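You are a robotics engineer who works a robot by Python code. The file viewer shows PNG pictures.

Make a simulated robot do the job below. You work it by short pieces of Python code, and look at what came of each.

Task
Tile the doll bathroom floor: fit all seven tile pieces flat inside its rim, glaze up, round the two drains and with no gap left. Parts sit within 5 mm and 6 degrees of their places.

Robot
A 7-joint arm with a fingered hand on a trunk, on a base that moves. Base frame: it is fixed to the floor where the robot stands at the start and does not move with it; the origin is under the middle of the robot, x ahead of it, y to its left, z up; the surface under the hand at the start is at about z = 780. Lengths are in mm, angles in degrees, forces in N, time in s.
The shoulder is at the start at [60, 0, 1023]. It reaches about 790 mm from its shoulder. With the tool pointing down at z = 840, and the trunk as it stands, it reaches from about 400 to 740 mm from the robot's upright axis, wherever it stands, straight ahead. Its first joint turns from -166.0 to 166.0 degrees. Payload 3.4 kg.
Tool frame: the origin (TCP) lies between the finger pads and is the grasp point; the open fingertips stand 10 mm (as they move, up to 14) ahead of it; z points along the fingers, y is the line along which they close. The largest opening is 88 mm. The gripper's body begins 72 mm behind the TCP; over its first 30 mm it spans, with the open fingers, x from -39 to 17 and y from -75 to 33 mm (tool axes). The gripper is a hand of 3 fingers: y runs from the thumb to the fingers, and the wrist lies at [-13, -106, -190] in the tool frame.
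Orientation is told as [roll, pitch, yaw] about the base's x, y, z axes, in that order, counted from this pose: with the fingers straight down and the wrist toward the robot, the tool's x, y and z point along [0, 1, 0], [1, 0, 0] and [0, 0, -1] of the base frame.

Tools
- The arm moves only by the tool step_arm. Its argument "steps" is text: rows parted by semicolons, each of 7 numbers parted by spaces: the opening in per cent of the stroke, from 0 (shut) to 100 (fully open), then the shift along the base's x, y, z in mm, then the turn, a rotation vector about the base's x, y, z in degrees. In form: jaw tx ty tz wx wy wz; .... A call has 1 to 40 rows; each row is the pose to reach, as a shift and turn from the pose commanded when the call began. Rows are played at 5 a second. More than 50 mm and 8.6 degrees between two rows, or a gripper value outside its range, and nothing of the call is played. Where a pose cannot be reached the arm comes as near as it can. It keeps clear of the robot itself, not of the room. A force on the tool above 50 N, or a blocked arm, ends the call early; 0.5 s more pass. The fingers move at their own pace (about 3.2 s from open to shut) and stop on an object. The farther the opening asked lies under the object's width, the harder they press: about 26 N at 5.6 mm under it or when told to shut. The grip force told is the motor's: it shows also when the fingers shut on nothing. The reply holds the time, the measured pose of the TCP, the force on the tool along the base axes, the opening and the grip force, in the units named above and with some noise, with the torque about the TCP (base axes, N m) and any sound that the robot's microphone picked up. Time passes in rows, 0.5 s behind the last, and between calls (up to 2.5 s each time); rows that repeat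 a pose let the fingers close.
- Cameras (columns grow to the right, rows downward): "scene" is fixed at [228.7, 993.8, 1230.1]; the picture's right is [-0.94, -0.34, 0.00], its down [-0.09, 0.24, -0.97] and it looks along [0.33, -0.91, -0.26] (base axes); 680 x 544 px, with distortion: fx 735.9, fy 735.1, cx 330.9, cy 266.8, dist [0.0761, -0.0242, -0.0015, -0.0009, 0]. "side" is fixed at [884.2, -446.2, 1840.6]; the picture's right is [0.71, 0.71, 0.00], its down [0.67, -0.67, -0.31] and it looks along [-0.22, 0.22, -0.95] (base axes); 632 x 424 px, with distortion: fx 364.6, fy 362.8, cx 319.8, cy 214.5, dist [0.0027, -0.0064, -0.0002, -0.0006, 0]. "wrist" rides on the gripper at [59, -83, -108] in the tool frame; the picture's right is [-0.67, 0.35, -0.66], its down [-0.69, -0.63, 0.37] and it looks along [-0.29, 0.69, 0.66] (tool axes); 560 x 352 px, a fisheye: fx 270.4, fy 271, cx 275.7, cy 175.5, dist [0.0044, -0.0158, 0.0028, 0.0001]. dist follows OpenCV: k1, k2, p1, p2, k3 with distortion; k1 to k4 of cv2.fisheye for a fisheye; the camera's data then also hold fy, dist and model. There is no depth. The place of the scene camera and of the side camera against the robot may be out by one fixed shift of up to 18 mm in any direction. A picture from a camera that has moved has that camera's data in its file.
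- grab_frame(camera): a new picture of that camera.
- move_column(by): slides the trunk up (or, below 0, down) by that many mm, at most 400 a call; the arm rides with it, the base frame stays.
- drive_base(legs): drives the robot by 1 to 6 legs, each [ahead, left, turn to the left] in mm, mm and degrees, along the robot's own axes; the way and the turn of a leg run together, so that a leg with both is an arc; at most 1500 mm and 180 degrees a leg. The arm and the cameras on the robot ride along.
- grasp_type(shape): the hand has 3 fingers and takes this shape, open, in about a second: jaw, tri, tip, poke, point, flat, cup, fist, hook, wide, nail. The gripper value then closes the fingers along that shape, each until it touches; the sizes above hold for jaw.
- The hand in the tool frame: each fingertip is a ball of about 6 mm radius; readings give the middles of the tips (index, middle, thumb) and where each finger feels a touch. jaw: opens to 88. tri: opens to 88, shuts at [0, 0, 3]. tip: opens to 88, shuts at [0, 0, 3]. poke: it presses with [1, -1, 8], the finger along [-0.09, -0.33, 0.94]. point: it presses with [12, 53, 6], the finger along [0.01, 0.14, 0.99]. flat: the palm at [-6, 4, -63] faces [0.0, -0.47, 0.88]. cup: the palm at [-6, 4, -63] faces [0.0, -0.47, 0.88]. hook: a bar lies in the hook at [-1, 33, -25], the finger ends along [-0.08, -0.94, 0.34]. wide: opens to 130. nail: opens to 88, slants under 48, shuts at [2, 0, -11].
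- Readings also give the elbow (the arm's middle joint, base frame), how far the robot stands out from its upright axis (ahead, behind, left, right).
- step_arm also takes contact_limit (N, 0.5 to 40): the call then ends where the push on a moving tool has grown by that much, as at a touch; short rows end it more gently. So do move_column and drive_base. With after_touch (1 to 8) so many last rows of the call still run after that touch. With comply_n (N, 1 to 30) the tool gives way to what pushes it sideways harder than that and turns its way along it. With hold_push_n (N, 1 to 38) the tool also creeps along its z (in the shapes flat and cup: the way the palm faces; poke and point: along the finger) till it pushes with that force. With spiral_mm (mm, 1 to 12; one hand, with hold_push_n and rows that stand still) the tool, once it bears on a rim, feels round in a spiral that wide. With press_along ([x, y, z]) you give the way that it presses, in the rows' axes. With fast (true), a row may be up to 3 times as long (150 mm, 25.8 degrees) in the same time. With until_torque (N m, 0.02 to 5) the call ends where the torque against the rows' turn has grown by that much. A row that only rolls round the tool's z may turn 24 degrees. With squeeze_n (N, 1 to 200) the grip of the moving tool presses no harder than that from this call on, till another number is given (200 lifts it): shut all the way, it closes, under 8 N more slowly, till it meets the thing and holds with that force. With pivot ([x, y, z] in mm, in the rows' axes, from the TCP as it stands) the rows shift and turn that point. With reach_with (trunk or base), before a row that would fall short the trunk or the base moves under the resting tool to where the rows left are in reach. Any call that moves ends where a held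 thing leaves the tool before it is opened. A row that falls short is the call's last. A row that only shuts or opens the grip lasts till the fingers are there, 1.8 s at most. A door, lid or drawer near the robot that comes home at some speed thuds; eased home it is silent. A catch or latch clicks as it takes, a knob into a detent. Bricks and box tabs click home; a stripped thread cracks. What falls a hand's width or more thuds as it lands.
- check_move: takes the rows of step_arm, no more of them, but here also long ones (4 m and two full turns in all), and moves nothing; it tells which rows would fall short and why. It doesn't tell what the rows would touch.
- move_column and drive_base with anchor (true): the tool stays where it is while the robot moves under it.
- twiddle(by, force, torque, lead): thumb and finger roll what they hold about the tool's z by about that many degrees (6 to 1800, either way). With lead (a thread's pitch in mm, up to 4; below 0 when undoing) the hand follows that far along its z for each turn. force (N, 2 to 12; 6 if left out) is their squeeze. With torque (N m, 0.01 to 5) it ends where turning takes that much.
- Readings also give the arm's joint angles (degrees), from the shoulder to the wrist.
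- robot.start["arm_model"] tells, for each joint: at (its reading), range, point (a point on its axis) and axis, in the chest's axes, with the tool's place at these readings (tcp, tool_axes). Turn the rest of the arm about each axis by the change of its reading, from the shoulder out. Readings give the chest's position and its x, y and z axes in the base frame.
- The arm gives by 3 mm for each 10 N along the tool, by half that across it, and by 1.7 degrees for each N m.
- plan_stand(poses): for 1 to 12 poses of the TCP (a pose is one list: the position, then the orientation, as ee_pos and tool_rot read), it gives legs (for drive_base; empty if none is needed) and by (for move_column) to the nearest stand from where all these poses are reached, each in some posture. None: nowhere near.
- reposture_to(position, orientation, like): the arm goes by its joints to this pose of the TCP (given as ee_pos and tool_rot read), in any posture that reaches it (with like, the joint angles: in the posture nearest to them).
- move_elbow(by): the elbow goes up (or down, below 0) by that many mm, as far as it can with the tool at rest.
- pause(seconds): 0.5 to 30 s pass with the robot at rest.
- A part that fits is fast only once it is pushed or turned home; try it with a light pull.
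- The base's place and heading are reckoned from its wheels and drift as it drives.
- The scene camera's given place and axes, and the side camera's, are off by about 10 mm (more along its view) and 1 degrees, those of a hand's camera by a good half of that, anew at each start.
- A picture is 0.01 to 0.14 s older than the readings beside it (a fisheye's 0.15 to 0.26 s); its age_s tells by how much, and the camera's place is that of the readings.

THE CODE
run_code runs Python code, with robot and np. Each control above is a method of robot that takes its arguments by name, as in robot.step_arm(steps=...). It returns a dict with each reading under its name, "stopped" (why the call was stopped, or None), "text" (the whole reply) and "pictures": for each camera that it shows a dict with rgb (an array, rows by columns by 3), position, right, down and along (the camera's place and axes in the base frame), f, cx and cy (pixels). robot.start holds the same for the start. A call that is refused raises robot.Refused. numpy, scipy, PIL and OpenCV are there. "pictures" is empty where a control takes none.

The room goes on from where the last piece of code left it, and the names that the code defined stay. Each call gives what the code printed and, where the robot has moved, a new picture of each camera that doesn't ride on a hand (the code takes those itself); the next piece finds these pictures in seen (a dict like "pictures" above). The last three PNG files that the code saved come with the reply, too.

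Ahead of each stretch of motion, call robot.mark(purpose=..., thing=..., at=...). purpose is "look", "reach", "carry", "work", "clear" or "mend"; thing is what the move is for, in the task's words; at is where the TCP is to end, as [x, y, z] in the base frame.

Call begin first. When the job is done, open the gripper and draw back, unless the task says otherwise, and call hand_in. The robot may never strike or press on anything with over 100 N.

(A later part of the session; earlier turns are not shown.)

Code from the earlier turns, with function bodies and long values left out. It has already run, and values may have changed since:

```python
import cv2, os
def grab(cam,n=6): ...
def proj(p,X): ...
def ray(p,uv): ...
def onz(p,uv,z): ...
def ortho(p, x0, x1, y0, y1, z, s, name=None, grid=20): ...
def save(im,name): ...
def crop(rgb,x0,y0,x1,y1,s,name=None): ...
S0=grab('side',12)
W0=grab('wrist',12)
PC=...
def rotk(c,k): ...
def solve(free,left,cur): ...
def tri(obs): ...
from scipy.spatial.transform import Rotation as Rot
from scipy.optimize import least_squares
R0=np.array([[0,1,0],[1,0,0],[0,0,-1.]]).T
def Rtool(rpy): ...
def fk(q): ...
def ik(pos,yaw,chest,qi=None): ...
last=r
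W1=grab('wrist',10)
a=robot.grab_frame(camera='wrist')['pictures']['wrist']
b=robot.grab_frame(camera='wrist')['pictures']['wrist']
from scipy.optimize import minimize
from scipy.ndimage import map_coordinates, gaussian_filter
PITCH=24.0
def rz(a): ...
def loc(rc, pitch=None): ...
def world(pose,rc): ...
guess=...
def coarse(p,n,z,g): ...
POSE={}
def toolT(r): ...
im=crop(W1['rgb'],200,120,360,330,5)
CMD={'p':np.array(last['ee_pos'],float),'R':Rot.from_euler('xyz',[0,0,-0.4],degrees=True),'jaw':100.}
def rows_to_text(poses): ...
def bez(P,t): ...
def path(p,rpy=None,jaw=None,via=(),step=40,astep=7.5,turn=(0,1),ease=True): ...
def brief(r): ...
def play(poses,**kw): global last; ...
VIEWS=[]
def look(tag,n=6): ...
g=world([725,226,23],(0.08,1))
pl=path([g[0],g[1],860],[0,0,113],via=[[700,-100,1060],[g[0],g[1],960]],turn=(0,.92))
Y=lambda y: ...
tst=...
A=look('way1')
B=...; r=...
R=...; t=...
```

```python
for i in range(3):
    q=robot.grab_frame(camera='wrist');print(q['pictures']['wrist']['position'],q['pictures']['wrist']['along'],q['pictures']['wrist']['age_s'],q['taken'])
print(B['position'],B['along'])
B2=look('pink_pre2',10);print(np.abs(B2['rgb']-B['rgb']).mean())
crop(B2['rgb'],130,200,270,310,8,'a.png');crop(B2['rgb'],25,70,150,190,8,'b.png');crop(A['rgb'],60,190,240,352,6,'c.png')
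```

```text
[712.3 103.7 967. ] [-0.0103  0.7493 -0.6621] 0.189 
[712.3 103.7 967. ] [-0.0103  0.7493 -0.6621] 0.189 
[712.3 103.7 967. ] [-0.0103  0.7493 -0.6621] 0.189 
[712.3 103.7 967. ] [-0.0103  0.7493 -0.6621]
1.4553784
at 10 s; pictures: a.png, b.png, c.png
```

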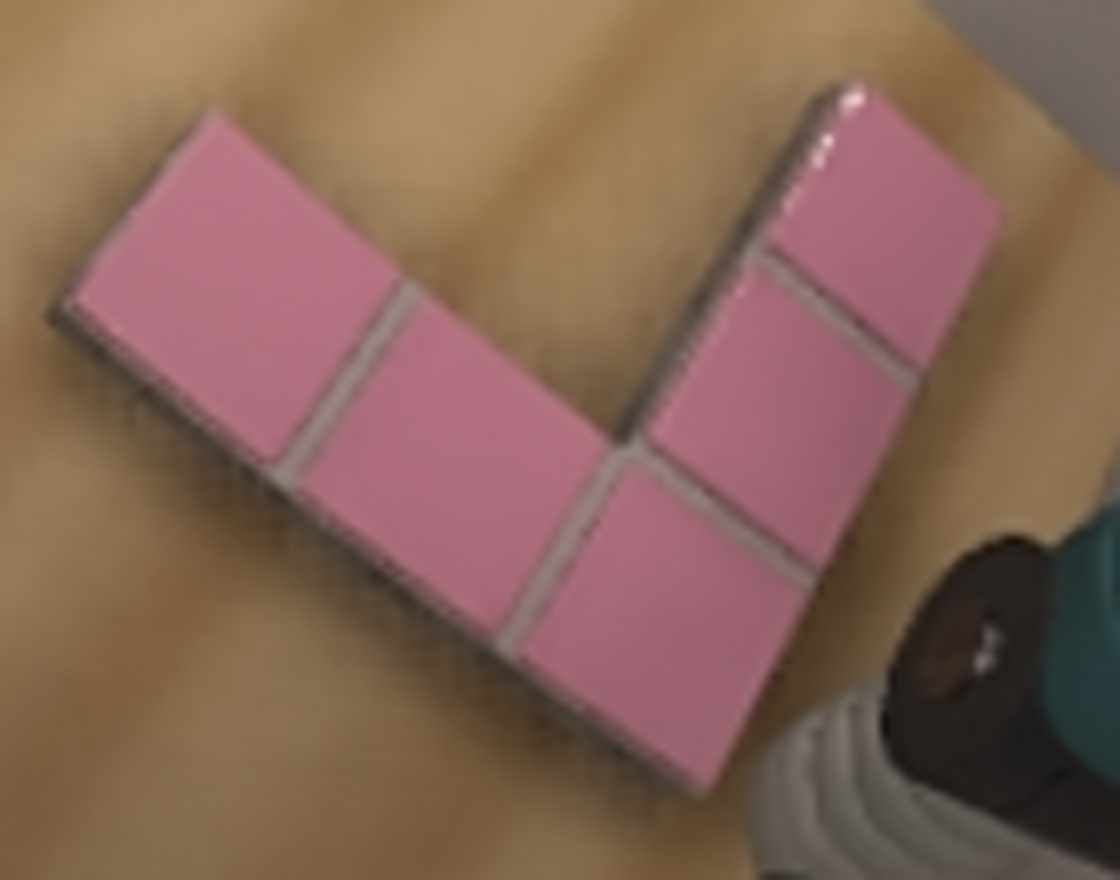

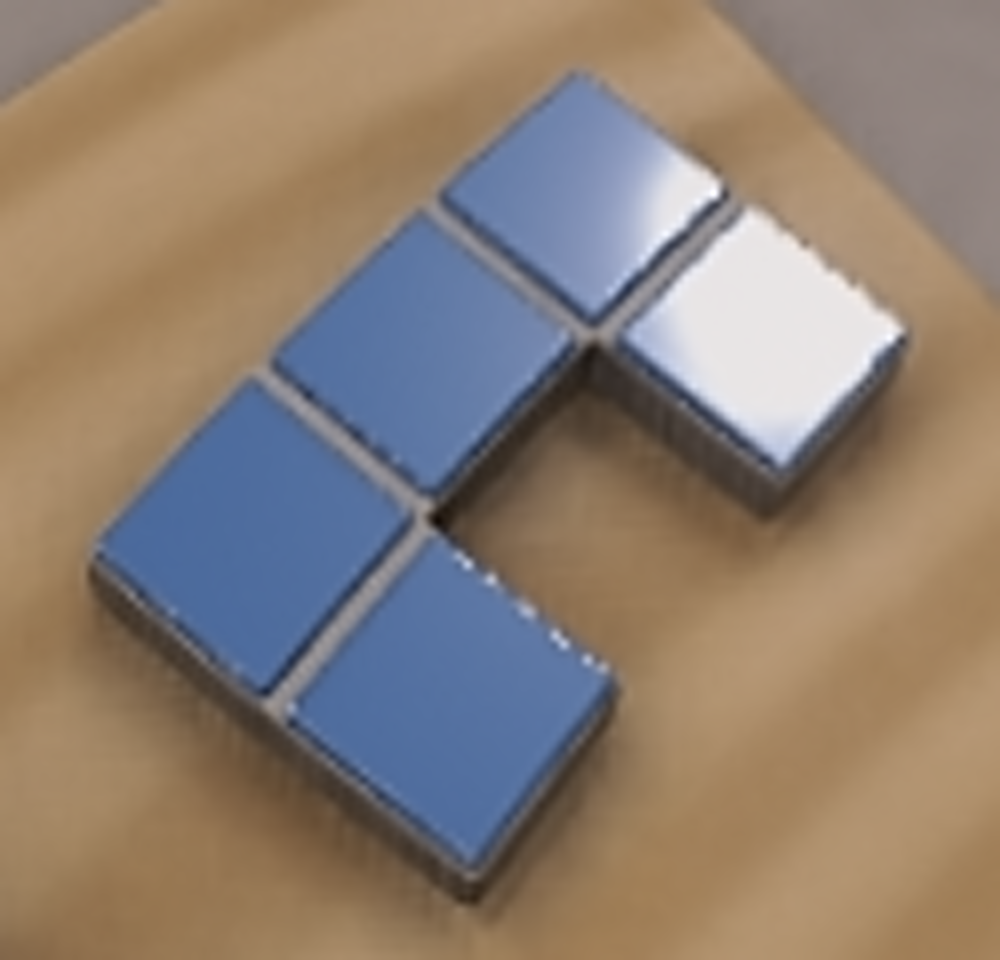

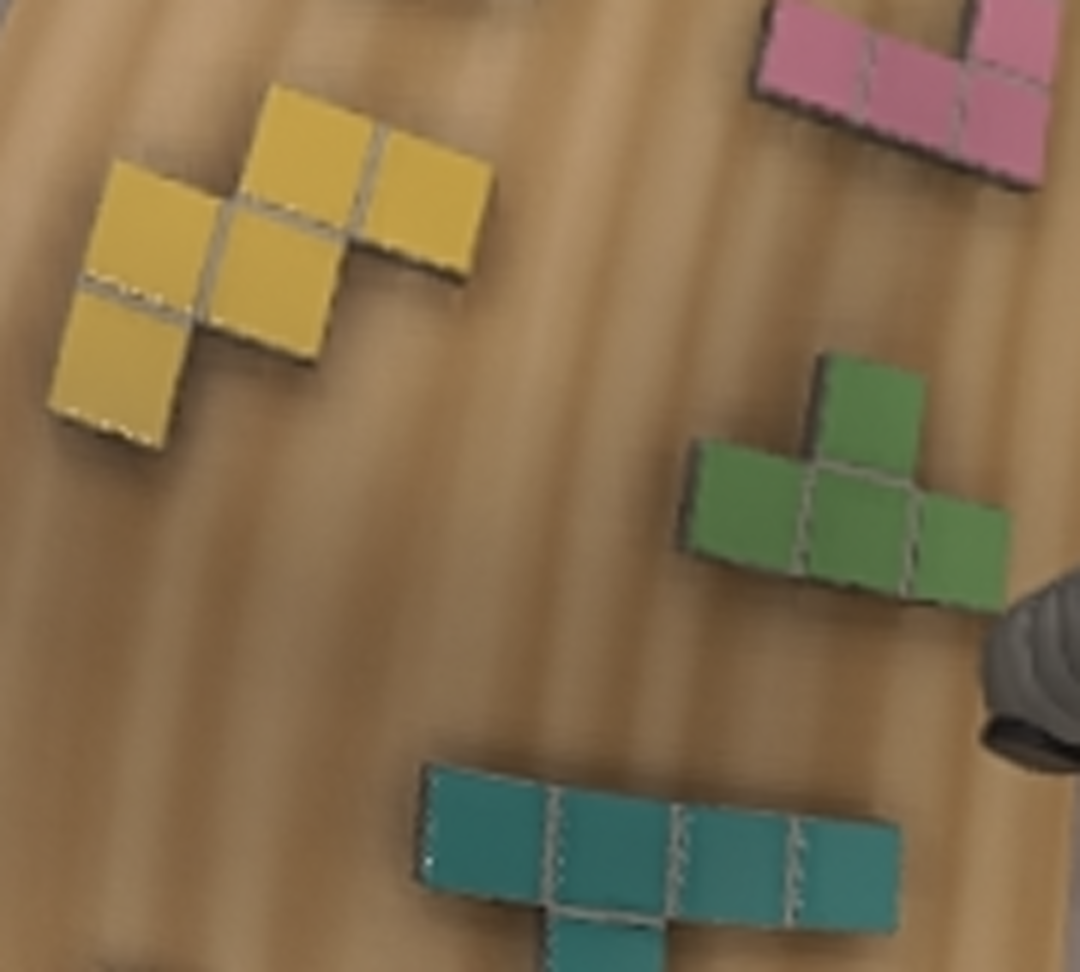

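```python
g1=cv2.cvtColor(B['rgb'][60:330,20:220],cv2.COLOR_RGB2GRAY);g2=cv2.cvtColor(B2['rgb'][60:330,20:220],cv2.COLOR_RGB2GRAY)
print('shift B/B2',cv2.phaseCorrelate(g1,g2),g1.mean(),g2.mean())
def camR(p): 
    M=np.array([p['right'],p['down'],p['along']]).T; u,s,vt=np.linalg.svd(M); return u@vt
def adj(p,d):
    # d: shift (mm) and turn (deg) in the camera's axes
    R=p.setdefault('_R',camR(p)) if '_R' not in p else p['_R']
    q={k:p[k] for k in('rgb','f','fy','cx','cy','dist','model')}
    Rn=R@Rot.from_rotvec(np.radians(d[3:6])).as_matrix()
    q['position']=p['position']+R@np.asarray(d[:3]);q['right'],q['down'],q['along']=Rn.T;q['_R']=Rn
    return q
def T6(v): return Rot.from_euler('xyz',v[3:6],degrees=True).as_matrix(),np.asarray(v[:3],float)
GEO={'pitch':24.,'hs':11.,'g':0.8}
DIRS=np.array([[1,0],[0,1],[-1,0],[0,-1.]])
def tile_samples(cells,m=5):
    S=[]
    for c in cells:
        for d in DIRS:
            for u in np.linspace(-7.6,7.6,m): S.append((-c[0],-c[1],d[0],d[1],u))
    return np.array(S)
def tile_pts(S,facing,G):
    n=S[:,2:4];t=np.c_[-n[:,1],n[:,0]]
    return np.c_[S[:,:2]*G['pitch']+n*G['hs']+t*S[:,4:5],-G['g']*facing]
def sample_rgb(im,uv):
    sh=uv.shape[:-1];uv=uv.reshape(sh[0],-1,2).astype(np.float32)
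    return cv2.remap(im,uv[...,0],uv[...,1],cv2.INTER_CUBIC).reshape(*sh,3)
def find_edges(p,X,N,Tn,rng_=3.,minc=14,half=1.5):
    # X points, N outward directions, Tn tangents (world). first change of colour going outward
    uv=proj(p,X);tv=proj(p,X+Tn)-uv;nv=proj(p,X+N)-uv
    n=np.c_[-tv[:,1],tv[:,0]];n/=np.linalg.norm(n,axis=1,keepdims=True);n*=np.sign((n*nv).sum(1))[:,None]
    s=np.arange(-rng_-1.5,rng_+1.51,0.25);a=np.linspace(-half,half,5)
    Q=uv[:,None,None]+s[None,:,None,None]*n[:,None,None]+a[None,None,:,None]*tv[:,None,None]
    pr=sample_rgb(p['rgb'],Q).mean(2)
    ins=pr[:,:4].mean(1);d=np.linalg.norm(pr-ins[:,None],axis=2)
    off=np.full(len(X),np.nan)
    H,Wd=p['rgb'].shape[:2]
    for i in range(len(X)):
        if not(6<uv[i,0]<Wd-6 and 6<uv[i,1]<H-6): continue
        k=np.argmax(d[i]>minc)
        if k<4: continue
        e=min(len(s),k+7);pk=d[i,k:e].max();j=np.argmax(d[i]>pk/2)
        if j<3 or e-k<4: continue
        off[i]=s[j-1]+0.25*(pk/2-d[i,j-1])/(d[i,j]-d[i,j-1])
    return uv+n*off[:,None],n,ins,np.isfinite(off)
def meas_piece(p,cells,v,rng_=3.,mask=None,m=5):
    R,t=T6(v);S=tile_samples(cells,m)
    N=np.c_[S[:,2:4],np.zeros(len(S))]@R.T;Tn=np.cross(R[:,2],N)
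    X=tile_pts(S,np.zeros(len(S)),GEO)@R.T+t
    facing=(((p['position']-X)*N).sum(1)>0).astype(float)
    X=tile_pts(S,facing,GEO)@R.T+t
    uv,n,ins,ok=find_edges(p,X,N,Tn,rng_)
    if mask is not None: ok&=~mask(X)
    if ok.sum()>4:
        ch=ins/ins.sum(1,keepdims=True).clip(1);med=np.median(ch[ok],0);br=ins.sum(1)/np.median(ins.sum(1)[ok])
        ok&=(np.linalg.norm(ch-med,axis=1)<0.05)&(br>.55)
    return {'S':S[ok],'facing':facing[ok],'uv':uv[ok],'n':n[ok]}
def res_piece(p,m,v,G=None):
    R,t=T6(v);X=tile_pts(m['S'],m['facing'],G or GEO)@R.T+t
    return ((proj(p,X)-m['uv'])*m['n']).sum(1)
def fit_flat(p,n,z,g,co=True):
    if co: g,f=coarse(p,n,z,g)
    v=np.array(g,float)
    for rg in(4,3,2.5):
        m=meas_piece(p,PC[n],[v[0],v[1],z,0,0,v[2]],rg)
        if len(m['uv'])<10: return None,None,None
        r=least_squares(lambda v:res_piece(p,m,[v[0],v[1],z,0,0,v[2]]),v,loss='soft_l1',f_scale=.3);v=r.x
    return v,m,np.median(np.abs(r.fun))
OBS=[]
for vn,p,ns in(('W0',W0,['blue','yellow','pink','purple','teal']),('W1',W1,['teal','purple','white']),('A',A,['blue','yellow','pink','green','teal']),('B',B2,['blue','pink','yellow','green'])):
    for n in ns:
        gz=POSE[n]+[3,2,0] if n!='green' else np.array([775,117,23.])
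        if vn=='B' and n in('yellow','green'): gz=[o[4] for o in OBS if o[0]=='A' and o[2]==n][0]
        v,m,e=fit_flat(p,n,800,gz,co=not(vn=='B' and n in('yellow','green')))
        if v is None: continue
        print(vn,n,v.round(1),len(m['uv']),round(e,2)); OBS.append([vn,p,n,m,v])
def overlay(p,items,box,s,name=None):
    im=crop(p['rgb'],*box,s)
    f=lambda uv:np.round(((uv+.5-np.array(box[:2]))*s-.5)*16).astype(np.int32)
    for kind,d,col in items:
        if kind=='pts':
            for q in f(d): cv2.circle(im,tuple(int(a) for a in q),28,col,-1,cv2.LINE_AA,4)
        else:
            for poly in d:
                poly=np.array(poly,float);Q=np.concatenate([np.linspace(a,b,12) for a,b in zip(poly,np.roll(poly,-1,0))])
                cv2.polylines(im,[f(proj(p,Q))],True,col,1,cv2.LINE_AA,4)
    if name: save(im,name)
    return im
overlay(B2,[('pts',o[3]['uv'],(0,255,255)) for o in OBS if o[0]=='B'],(0,60,290,352),4,'a.png')
overlay(A,[('pts',o[3]['uv'],(0,255,255)) for o in OBS if o[0]=='A'],(50,110,260,352),4,'b.png');
```

```text
shift B/B2 ((-0.0061563616590945, -0.003761261864781318), 1.0020116193117918) 126.62597 124.786835
W0 blue [609.4 179.6  32.6] 96 0.66
W0 yellow [663.   89.1  23.7] 100 0.44
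W0 pink [728.1 231.6  24.1] 94 0.34
W0 purple [727.8 -60.4  24. ] 88 0.58
W0 teal [799.7  32.3  26.2] 88 0.65
W1 teal [800.4  21.1  25.7] 93 0.45
W1 purple [728.3 -70.3  24.1] 100 0.44
W1 white [864.5 -85.1  23. ] 100 0.26
A blue [612.7 180.1  32.5] 100 0.91
A yellow [665.3  88.5  23.9] 100 0.63
A pink [731.6 231.7  24.1] 99 0.49
A green [781.6 123.1  23.7] 80 0.33
A teal [802.8  31.   25.7] 86 0.45
B pink [732.4 230.1  23.9] 98 1.54
B yellow [668.2  88.8  23.4] 26 1.03
B green [782.8 125.1  25.1] 14 0.83
at 10 s; pictures: a.png, b.png
```

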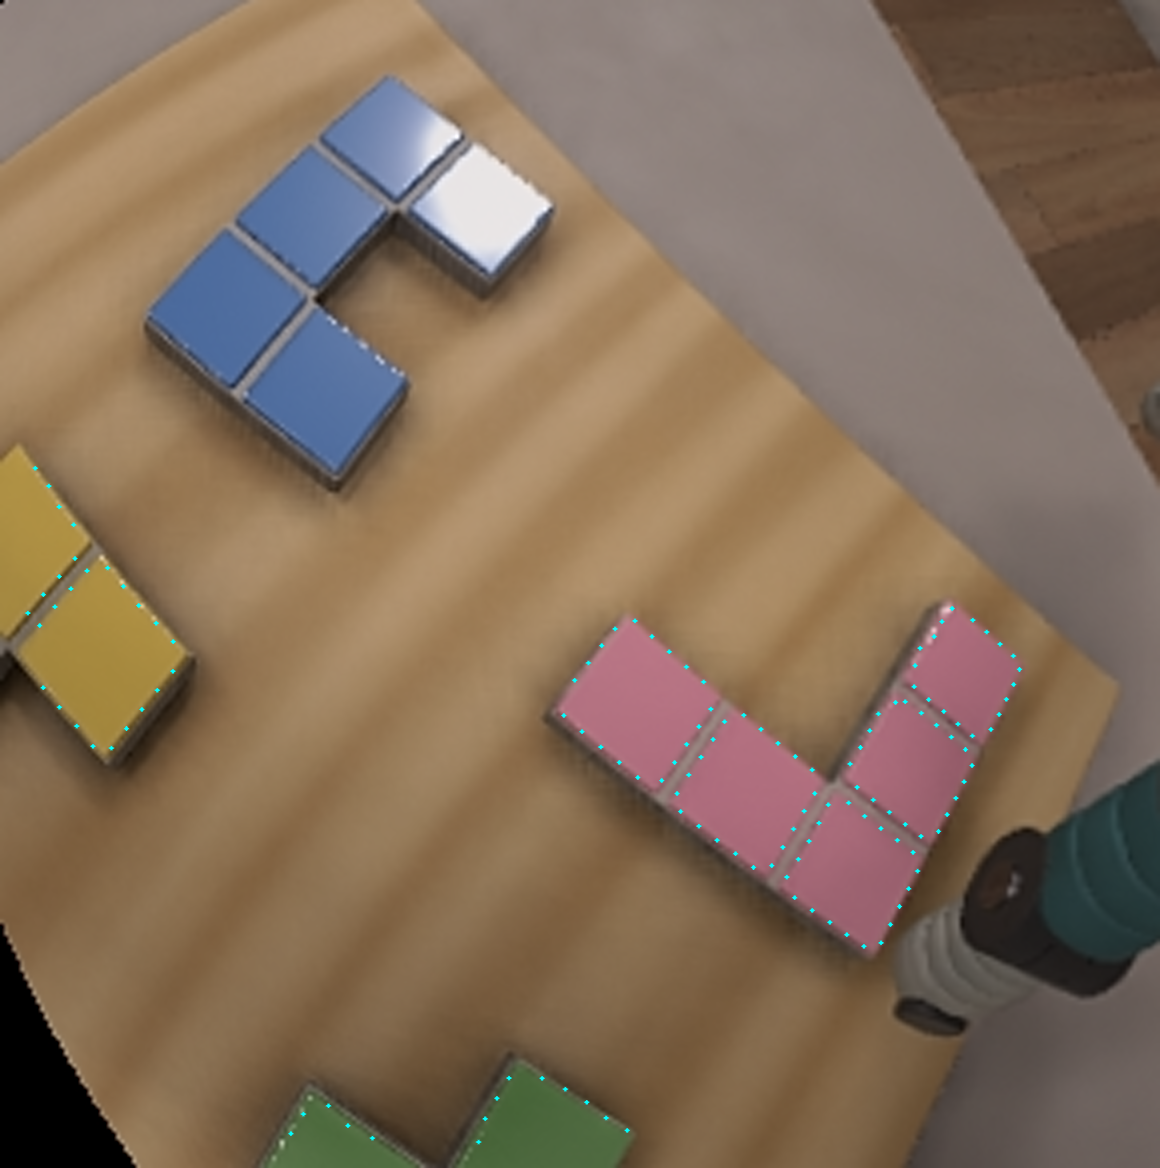

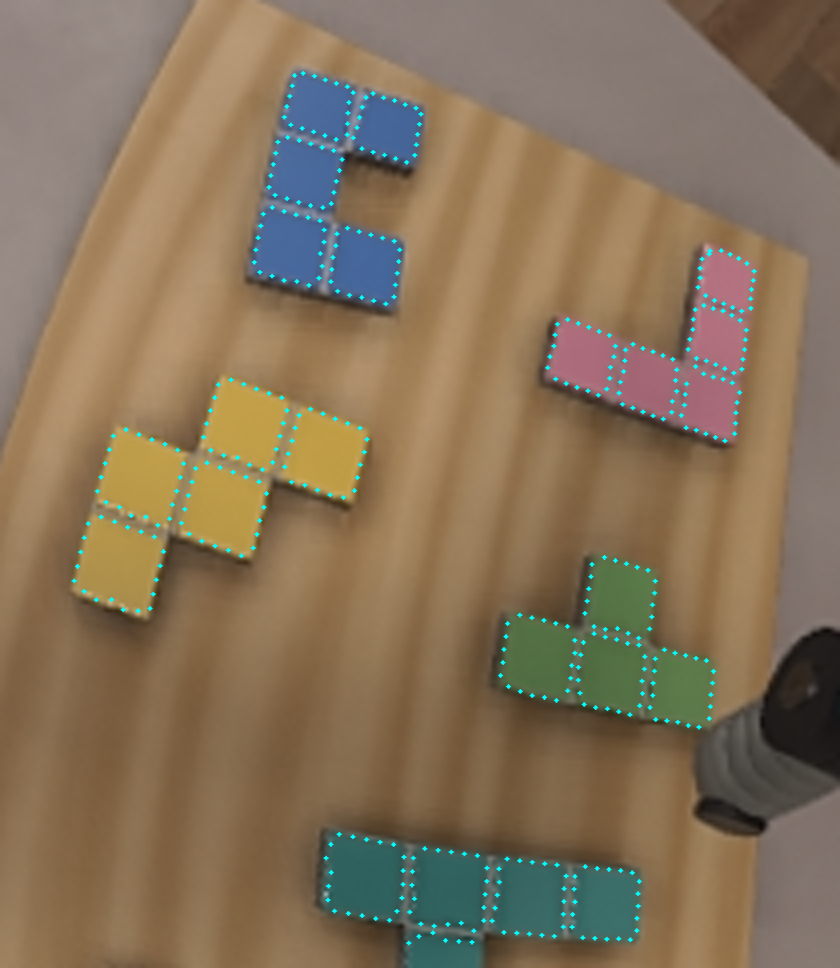

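```python
def ortho_obj(p,v,x0,x1,y0,y1,z,s):
    R,t=T6(v)
    xs=x1-(np.arange(int((x1-x0)*s))+.5)/s; ys=y1-(np.arange(int((y1-y0)*s))+.5)/s
    Yy,Xx=np.meshgrid(ys,xs)
    uv=proj(p,np.stack([Xx,Yy,np.full_like(Xx,z)],-1)@R.T+t).astype(np.float32)
    return cv2.remap(p['rgb'],uv[...,0],uv[...,1],cv2.INTER_CUBIC)
v=[732.4,230.1,800,0,0,23.9]
o=ortho_obj(B2,v,-70,20,-70,20,0,10);save(o,'a.png')
def plot(profs,x0,s,name,w=1300,h=330):
    ims=[]
    for pr in profs:
        im=np.full((h,w,3),255,np.uint8);k=w/len(pr)
        for x in range(0,int(len(pr)/s)+1,2):
            cv2.line(im,(int(x*s*k),0),(int(x*s*k),h),(225,225,225),1)
            if x%4==0: cv2.putText(im,str(x0+x),(int(x*s*k)-8,h-4),0,.35,(0,0,0))
        for c,col in enumerate([(255,0,0),(0,160,0),(0,0,255)]):
            cv2.polylines(im,[np.c_[(np.arange(len(pr))+.5)*k,h-pr[:,c]*h/230].astype(np.int32)],False,col,1,cv2.LINE_AA)
        ims.append(im)
    save(np.vstack(ims),name)
plot([o[:,600:760].mean(1),o[120:280].mean(0),o[600:760].mean(0)],-20,10,'b.png')
```

```text
at 10 s; pictures: a.png, b.png
```

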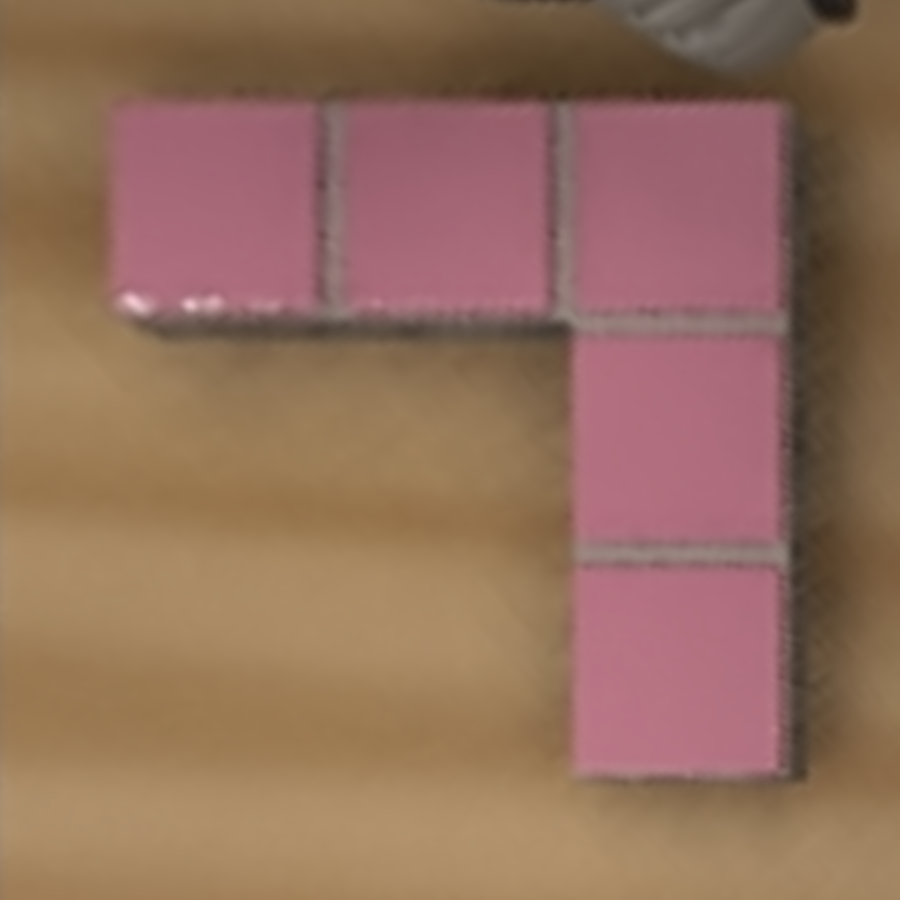

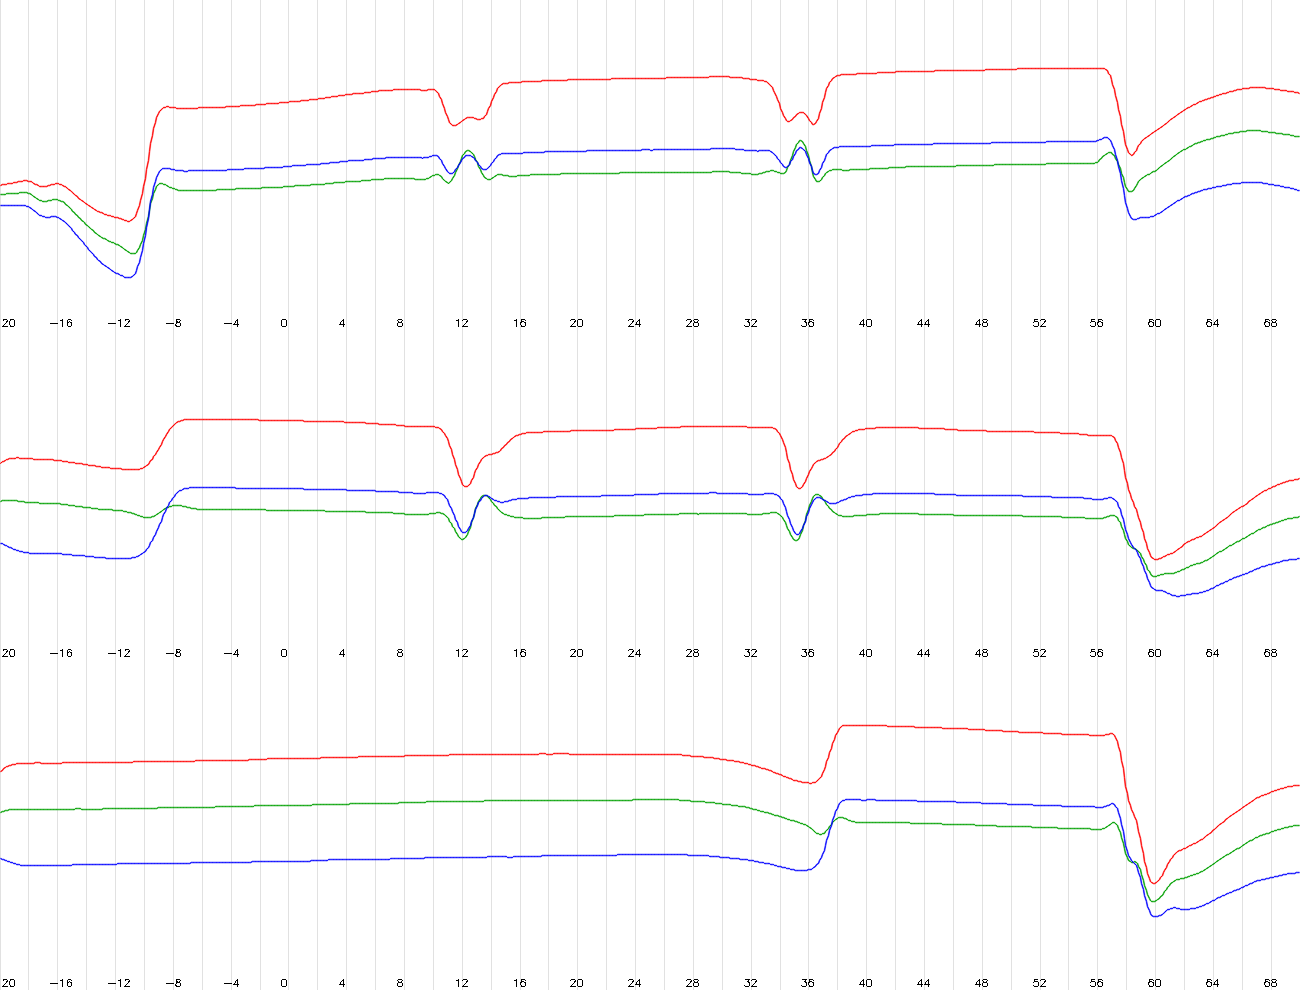

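```python
GEO={'pitch':24.,'hs':10.4,'ho':10.7,'g':0.0}
def tile_samples(cells,m=5):
    S=[];cs=set(map(tuple,cells))
    for c in cells:
        for d in DIRS:
            outer=(c[0]-int(d[0]),c[1]-int(d[1])) not in cs
            for u in np.linspace(-7.2,7.2,m): S.append((-c[0],-c[1],d[0],d[1],u,outer))
    return np.array(S,float)
def tile_pts(S,facing,G):
    n=S[:,2:4];t=np.c_[-n[:,1],n[:,0]];h=np.where(S[:,5]>0,G['ho'],G['hs'])[:,None]
    return np.c_[S[:,:2]*G['pitch']+n*h+t*S[:,4:5],-G['g']*facing]
def reproj(p,v,z0,z1):
    c=np.array([v[0],v[1],z0]);d=c-p['position'];c=p['position']+d*(z1-p['position'][2])/d[2];return np.array([c[0],c[1],v[2]])
old={(o[0],o[2]):o for o in OBS};OBS=[]
for vn,p,ns in(('W0',W0,['blue','yellow','pink','purple','teal']),('W1',W1,['teal','purple','white']),('A',A,['blue','yellow','pink','green','teal']),('B',B2,['blue','pink','yellow','green'])):
    for n in ns:
        gz=reproj(p,old[(vn,n)][4],800,793) if (vn,n) in old else np.array([610,182,32.5])
        v,m,e=fit_flat(p,n,793,gz,co=False)
        if v is None: continue
        v,m,e=fit_flat(p,n,793,v,co=False)
        print(vn,n,v.round(1),len(m['uv']),round(e,2)); OBS.append([vn,p,n,m,v])
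names=list(PC)
def shiftw(p,d):
    q=dict(p);R=Rot.from_rotvec(np.radians(d[3:6])).as_matrix();q['position']=p['position']+d[:3]
    q['_R']=R@p['_R'];q['right'],q['down'],q['along']=q['_R'].T;return q
def bundle(OBS,fixpitch=False):
    vs=sorted({o[0] for o in OBS})
    x0=np.r_[np.zeros(6),793,24,10.4,10.7,0,np.concatenate([[o[4] for o in OBS if o[2]==n][-1] for n in names]),np.zeros(7*len(vs))]
    def f(x):
        out=[x[:3]/4,x[3:6]/.5,[(x[7]-24)/(.002 if fixpitch else 2)]];cams={}
        for i,vn in enumerate(vs):
            d=x[32+7*i:39+7*i];out.append(d/(np.array([8,8,.7,.1,.1,.6,.3]) if vn=='W0' else np.array([.7,.7,.7,.12,.12,.12,.15])))
        for vn,p,n,m,v in OBS:
            i=vs.index(vn);d=x[32+7*i:39+7*i]
            if vn not in cams: cams[vn]=shiftw(adj(p,x[:6]),d)
            G={'pitch':x[7],'hs':x[8]+d[6],'ho':x[9],'g':x[10]};k=11+3*names.index(n)
            e=res_piece(cams[vn],m,[x[k],x[k+1],x[6],0,0,x[k+2]],G)
            out.append(np.sign(e)*np.sqrt(2*(np.sqrt(1+(e/.2)**2)-1))*.2/.45)
        return np.concatenate(out)
    r=least_squares(f,x0);x=r.x;sd=np.sqrt(np.diag(np.linalg.inv(r.jac.T@r.jac)))
    print('HE',x[:6].round(2),sd[:6].round(2),'\nz,pitch,hs,ho,g',x[6:11].round(2),sd[6:11].round(2),'rms',np.sqrt(np.mean(r.fun**2))*.45)
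    for i,vn in enumerate(vs): print(vn,x[32+7*i:39+7*i].round(2))
    for i,n in enumerate(names): print(n,x[11+3*i:14+3*i].round(1),sd[11+3*i:14+3*i].round(1))
    return x
xb=bundle(OBS);xb=bundle(OBS,True)
```

```text
W0 blue [614.4 183.5  33. ] 100 0.32
W0 yellow [668.5  91.5  24.1] 100 0.14
W0 pink [735.4 236.1  24.2] 94 0.15
W0 purple [735.  -60.8  23.8] 88 0.25
W0 teal [807.8  33.7  25.8] 91 0.36
W1 teal [802.8  25.3  25.6] 94 0.13
W1 purple [730.  -67.6  24.2] 100 0.2
W1 white [867.9 -82.5  22.9] 100 0.11
A blue [611.9 183.3  32.5] 100 0.26
A yellow [665.   90.   23.7] 100 0.22
A pink [733.3 236.1  24.2] 99 0.35
A green [784.1 125.6  23.8] 80 0.35
A teal [805.2  31.5  25.6] 86 0.2
B blue [614.  181.7  32.1] 70 0.36
B pink [733.3 233.5  23.6] 100 0.19
B yellow [666.1  89.   23.6] 29 0.34
B green [783.3 125.6  25.2] 14 0.25
HE [ 1.24  0.97  0.75 -0.02 -0.34  0.34] [2.83 2.17 2.89 0.25 0.15 0.24] 
z,pitch,hs,ho,g [791.68  24.17  10.38  10.76  -0.86] [4.2  0.12 0.11 0.06 0.21] rms 0.25660891613132775
A [ 0.43  0.03 -1.5  -0.08 -0.01  0.04  0.02]
B [-0.34 -0.06  0.71 -0.03  0.14  0.    0.14]
W0 [-4.7  -2.13  0.53 -0.14 -0.02 -0.1  -0.6 ]
W1 [-0.06  0.05  0.26  0.09 -0.   -0.05 -0.  ]
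blue [612.2 182.4  32.3] [1.8 1.5 0.4]
yellow [665.2  89.   23.5] [1.5 1.5 0.4]
pink [733.4 234.1  23.5] [2.3 2.1 0.4]
green [783.7 124.3  23.6] [2.  2.1 0.4]
teal [804.6  30.4  25.5] [1.8 2.1 0.4]
purple [730.7 -63.6  23.7] [1.4 1.7 0.5]
white [869.1 -79.1  22.7] [1.9 2.5 0.5]
HE [ 0.26 -0.12  0.42 -0.06 -0.38  0.29] [2.74 2.04 2.87 0.24 0.15 0.24] 
z,pitch,hs,ho,g [793.16  24.    10.31  10.7   -0.87] [4.06 0.   0.1  0.05 0.21] rms 0.25709153240733157
A [ 0.6   0.11 -1.7  -0.07 -0.01  0.03  0.02]
B [-0.48 -0.18  1.16 -0.02  0.17 -0.    0.14]
W0 [-3.52 -3.09  0.39 -0.14 -0.03 -0.11 -0.6 ]
W1 [-0.09  0.1   0.15  0.08  0.02 -0.03 -0.  ]
blue [611.3 181.1  32.4] [1.7 1.2 0.4]
yellow [664.   88.3  23.6] [1.3 1.4 0.4]
pink [731.7 232.5  23.5] [2.  1.8 0.4]
green [781.7 123.4  23.6] [1.5 2.  0.4]
teal [802.6  30.1  25.5] [1.1 2.1 0.4]
purple [729.2 -63.5  23.8] [0.9 1.7 0.5]
white [866.9 -78.9  22.7] [1.1 2.5 0.5]
at 10 s; pictures: none, as the robot has not moved
```

```python
GEO={'pitch':24.,'hs':10.4,'ho':10.7,'g':-0.6}
HE=np.array([0.7,0.4,0.6,-0.04,-0.36,0.3])
PP={n:xb[11+3*i:14+3*i].copy() for i,n in enumerate(names)}
g=world([732.5,233.3,23.6],(0.104,1));print(g)
robot.mark(purpose='reach',thing='pink tile piece',at=[g[0],g[1],795])
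r=play(path([g[0],g[1],808],[0,0,113.6]))
V1=look('pink_808')
sc=grab('scene',4)
crop(V1['rgb'],120,100,400,352,4,'a.png');crop(sc['rgb'],140,350,260,430,8,'b.png')
def fit6(p,cells,v0,prior=None,mask=None,rngs=(5,4,3,2.5),m=7):
    v=np.array(v0,float);v0=v.copy()
    for rg in rngs:
        ms=meas_piece(p,cells,v,rg,mask,m)
        if len(ms['uv'])<10: return None,None,None
        f=lambda v:np.r_[res_piece(p,ms,v),[] if prior is None else .3*(v-v0)/np.array(prior)]
        r=least_squares(f,v,loss='soft_l1',f_scale=.25);v=r.x
    return v,ms,np.median(np.abs(r.fun))
c=adj(V1,HE);v,m,e=fit6(c,PC['pink'],[732.5,233.3,792.5,0,0,23.6]);print(v.round(2),e,len(m['uv']))
v,m,e=fit6(adj(B2,HE),PC['pink'],[732.5,233.3,792.5,0,0,23.6]);print(v.round(2),e,len(m['uv']))
t,R=toolT(r);print('cam in tool',R.T@(V1['position']-t))
```

```text
[739.82113541 210.30802331]
t 11.3 pos [735.8, 206.3, 827.5] rot [0.1, 0.2, 113.5] F [0.1, 0.6, 0.1] w 87.4 gf 0.1 
  tips [[4.6, 48.4, 1.9], [-9.6, 50.6, 2.9], [0.3, -49.8, 0.9]] q [-35.2, 92.2, 24.8, 14.6, 12.6, 67.1, -85.3] trunk [-585.0, 5.0] stop None
  > out of reach, approached as far as the arm can: row 3 (row 3: the arm is stretched; short by 9.0 mm and 0.0 degrees)
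  > joints allow a turn about the tool's z of: [0.0, 0.0]
[ 7.3246e+02  2.3386e+02  7.9501e+02  3.1000e-01 -2.2000e-01  2.3320e+01] 0.15918822918322947 133
[ 7.3326e+02  2.3265e+02  7.9281e+02 -5.3000e-01 -9.0000e-02  2.3430e+01] 0.123422787112413 140
cam in tool [  58.15640576  -82.03345121 -107.41296641]
at 11 s; pictures: scene, side, a.png, b.png
```

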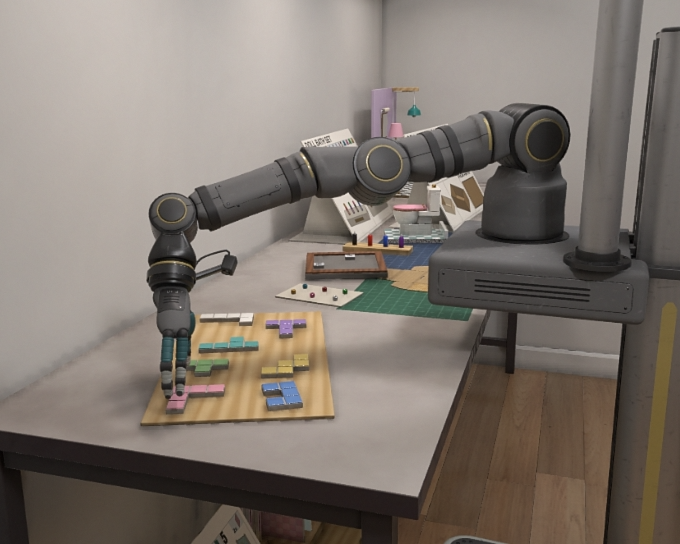

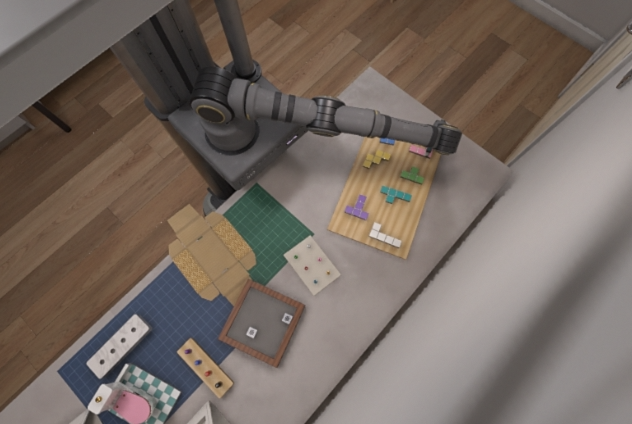

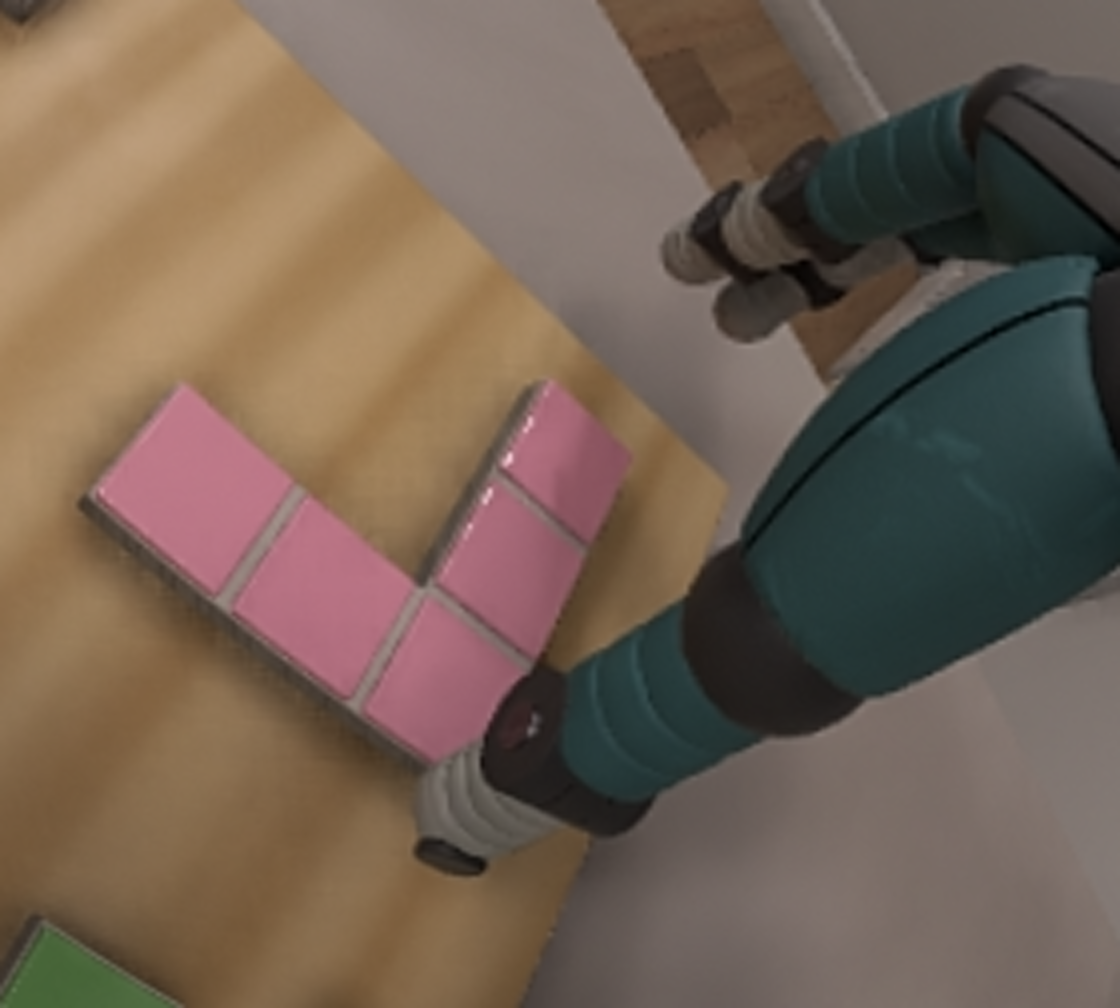

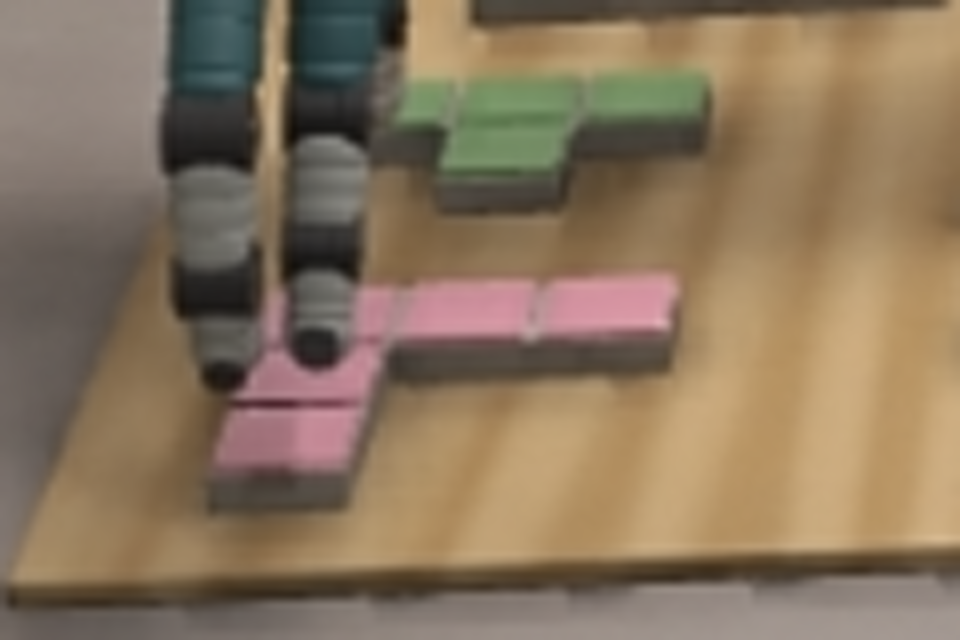

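```python
np.set_printoptions(suppress=True,precision=2)
robot.mark(purpose='reach',thing='pink tile piece',at=[g[0],g[1],795])
r=robot.drive_base(legs=[[35,35,0]],anchor=True);last=r;print(r['text'])
q=robot.check_move(steps='100 0 0 0 0 0 0');print(q)
V2=look('pink_828b')
v,m,e=fit6(adj(V2,HE),PC['pink'],[732.5,233.3,793.5,0,0,23.6]);print(v.round(2),e,len(m['uv']))
t,R=toolT(r);print('cam in tool',R.T@(V2['position']-t), 'tips',[t+R@f for f in np.array(r['fingertips'])])
```

```text
clock: 13.0
ee_pos: [736.4, 207.8, 826.5]
tool_rot: [0.1, 0.1, 113.5]
contact_force: [0.8, -0.1, -0.4]
torque: [0.01, -0.02, 0.01]
grip_width: 87.4
grip_force: 0.1
shape: jaw
fingertips: [[4.6, 48.4, 1.9], [-9.6, 50.6, 2.9], [0.3, -49.8, 0.9]]
joint angles: [-23.7, 69.5, 26.0, 61.6, 17.0, 46.3, -93.0]
elbow: [607.1, -85.5, 1170.4]
trunk travel left (down, up): [-583.0, 7.0]
robot x, y, heading: [320.7, -196.5, -0.6]
stands out: [519.0, 262.0, 476.0, 263.0]
chest position: [318.8, -198.2, 1110.4]
chest axes: [[1.0, -0.0067, 0.0001], [0.0067, 1.0, -0.001], [-0.0001, 0.001, 1.0]]
{'stopped': None, 'text': 'every row is in reach\nfingertips at the last pose, as now bent (base frame): [[712.0, 252.0, 825.0], [724.0, 258.0, 824.0], [755.0, 163.0, 826.0]]', 'every row is in reach': '', 'fingertips at the last pose, as now bent (base frame)': [[712.0, 252.0, 825.0], [724.0, 258.0, 824.0], [755.0, 163.0, 826.0]], 'pictures': {}}
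[733.23 231.93 795.49   0.59  -0.11  23.1 ] 0.20894255315813592 137
cam in tool [  58.7   -84.34 -109.35] tips [array([712.88, 250.35, 824.52]), array([725.02, 258.02, 823.49]), array([755.98, 162.01, 825.69])]
at 13 s; pictures: scene, side
```

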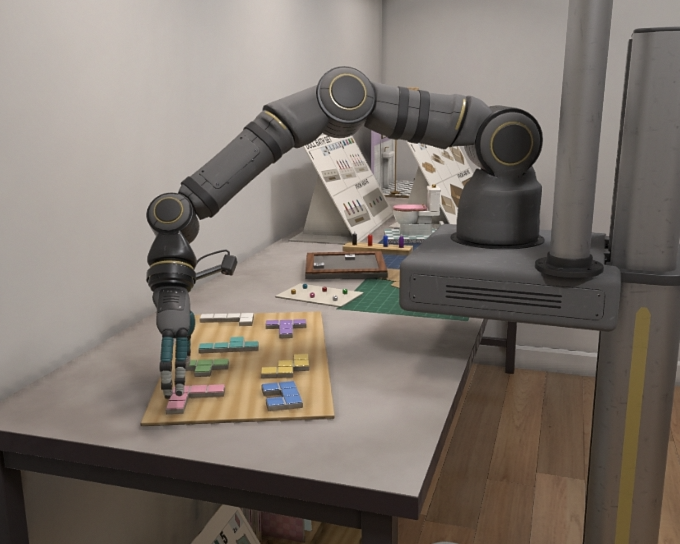

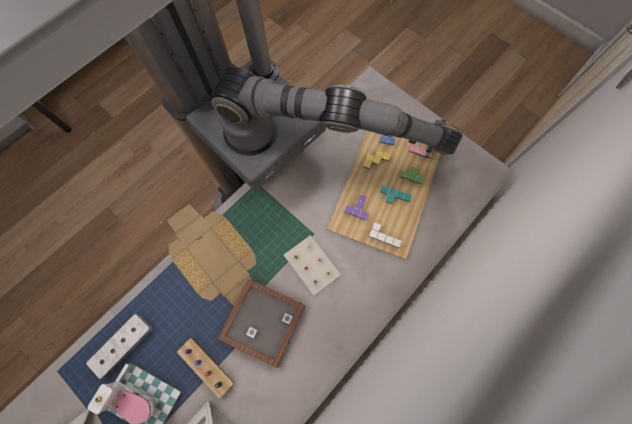

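```python
allv=[(W0,robot.start),(W1,{'ee_pos':[660.4,-379.1,1182.0],'tool_rot':[0.1,0,-0.4]})]+[(v,v['r']) for v in VIEWS if v['tag']!='pink_pre2']
def camtool(allv):
    ps=[];Rs=[]
    for p,r in allv:
        t,R=toolT(r);ps.append(R.T@(p['position']-t));Rs.append(R.T@camR(p))
    return np.mean(ps,0),Rot.from_matrix(np.array(Rs)).mean().as_matrix(),np.std(ps,0)
CP,CR,sd=camtool(allv);print(CP,sd,CR.T)
CP=np.array([58.8,-83.1,-108.1])
def cam_at(p,t,R,he=None):
    q={k:p[k] for k in('rgb','f','fy','cx','cy','dist','model')};q['position']=t+R@CP;q['_R']=R@CR
    return adj(q,HE if he is None else he)
def fused(p):
    t,R=toolT(p['r']);R2=camR(p)@CR.T;Rm=Rot.from_matrix(np.array([R,R2])).mean().as_matrix()
    return (t+p['position']-Rm@CP)/2,Rm
t,R=fused(V2);print(t,Rot.from_matrix(R@R0.T).as_euler('xyz',degrees=True))
CMD['p']=np.array([735.7,208.3,826.9]);CMD['R']=Rot.from_euler('xyz',[0.05,0.1,113.55],degrees=True)
c=cam_at(V2,CMD['p'],CMD['R'].as_matrix()@R0)
v,m,e=fit6(c,PC['pink'],[732.5,233.3,793.5,0,0,23.6],prior=[9,9,9,.1,.1,9]);print(v,e)
g=world([v[0],v[1],v[5]],(0.104,1));print(g)
pl=path([g[0],g[1],806],[0,0,v[5]+90])
print(robot.check_move(steps=rows_to_text(pl+[(100,[g[0],g[1],788],pl[-1][2])]))['text'])
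r=play(pl)
def down(z,step=1.5,**kw):
    p=CMD['p'].copy();p[2]=z
    return play(path(p,step=step,ease=False),**kw)
r=down(788,1.5,contact_limit=2.5)
V3=look('pink_touch');sc=grab('scene',4)
crop(V3['rgb'],120,100,400,352,4,'a.png');crop(sc['rgb'],140,350,260,430,8,'b.png')
t,R=fused(V3);print(t)
v,m,e=fit6(cam_at(V3,t,R),PC['pink'],v,prior=[9,9,9,1,1,9]);print(v,e)
print(robot.check_move(steps='100 0 0 0 0 0 0')['text'])
```

```text
[  58.53  -83.21 -107.91] [0.59 0.94 1.09] [[-0.67  0.35 -0.66]
 [-0.69 -0.63  0.36]
 [-0.29  0.69  0.66]]
[736.81 207.23 827.13] [  0.05   0.13 113.44]
[731.3  233.36 794.83   0.22  -0.01  23.3 ] 0.18666397786896732
[738.5  210.33]
every row is in reach
fingertips at the last pose, as now bent (base frame): [[715.0, 254.0, 786.0], [727.0, 260.0, 785.0], [758.0, 165.0, 787.0]]
t 14.0 pos [739.4, 210.9, 806.2] rot [0.2, 0.2, 113.5] F [-0.3, -0.3, -0.4] w 87.4 gf 0.1 
  tips [[4.6, 48.4, 1.9], [-9.6, 50.6, 2.9], [0.3, -49.8, 0.9]] q [-24.7, 73.9, 25.6, 57.0, 16.5, 46.8, -93.6] trunk [-583.0, 7.0] stop None
  > joints allow a turn about the tool's z of: [80.0, -20.0]
t 16.9 pos [739.8, 210.6, 794.9] rot [-0.1, -0.1, 113.4] F [0.0, -1.2, 0.6] w 87.7 gf 0.1 
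  tips [[4.6, 48.4, 1.9], [-9.6, 50.6, 2.9], [0.3, -49.8, 0.9]] q [-24.7, 75.8, 25.8, 56.0, 16.4, 46.2, -94.4] trunk [-583.0, 7.0] stop stopped in row 12: the force on the tool changed by as much as was asked; the commanded pose now lies on the row's line, as far along as the tool got
  > touch: [-, [-9.0, 50.0, 7.2], -]
  > joints allow a turn about the tool's z of: [80.0, -20.0]
  > stopped in row 12: the force on the tool changed by as much as was asked; the commanded pose now lies on the row's line, as far along as the tool got
[740.04 210.19 795.21]
[733.34 234.07 796.09   0.69   0.16  23.34] 0.3009157328169579
every row is in reach
fingertips at the last pose, as now bent (base frame): [[715.0, 254.0, 792.0], [727.0, 260.0, 791.0], [758.0, 165.0, 793.0]]
at 17 s; pictures: scene, side, a.png, b.png
```

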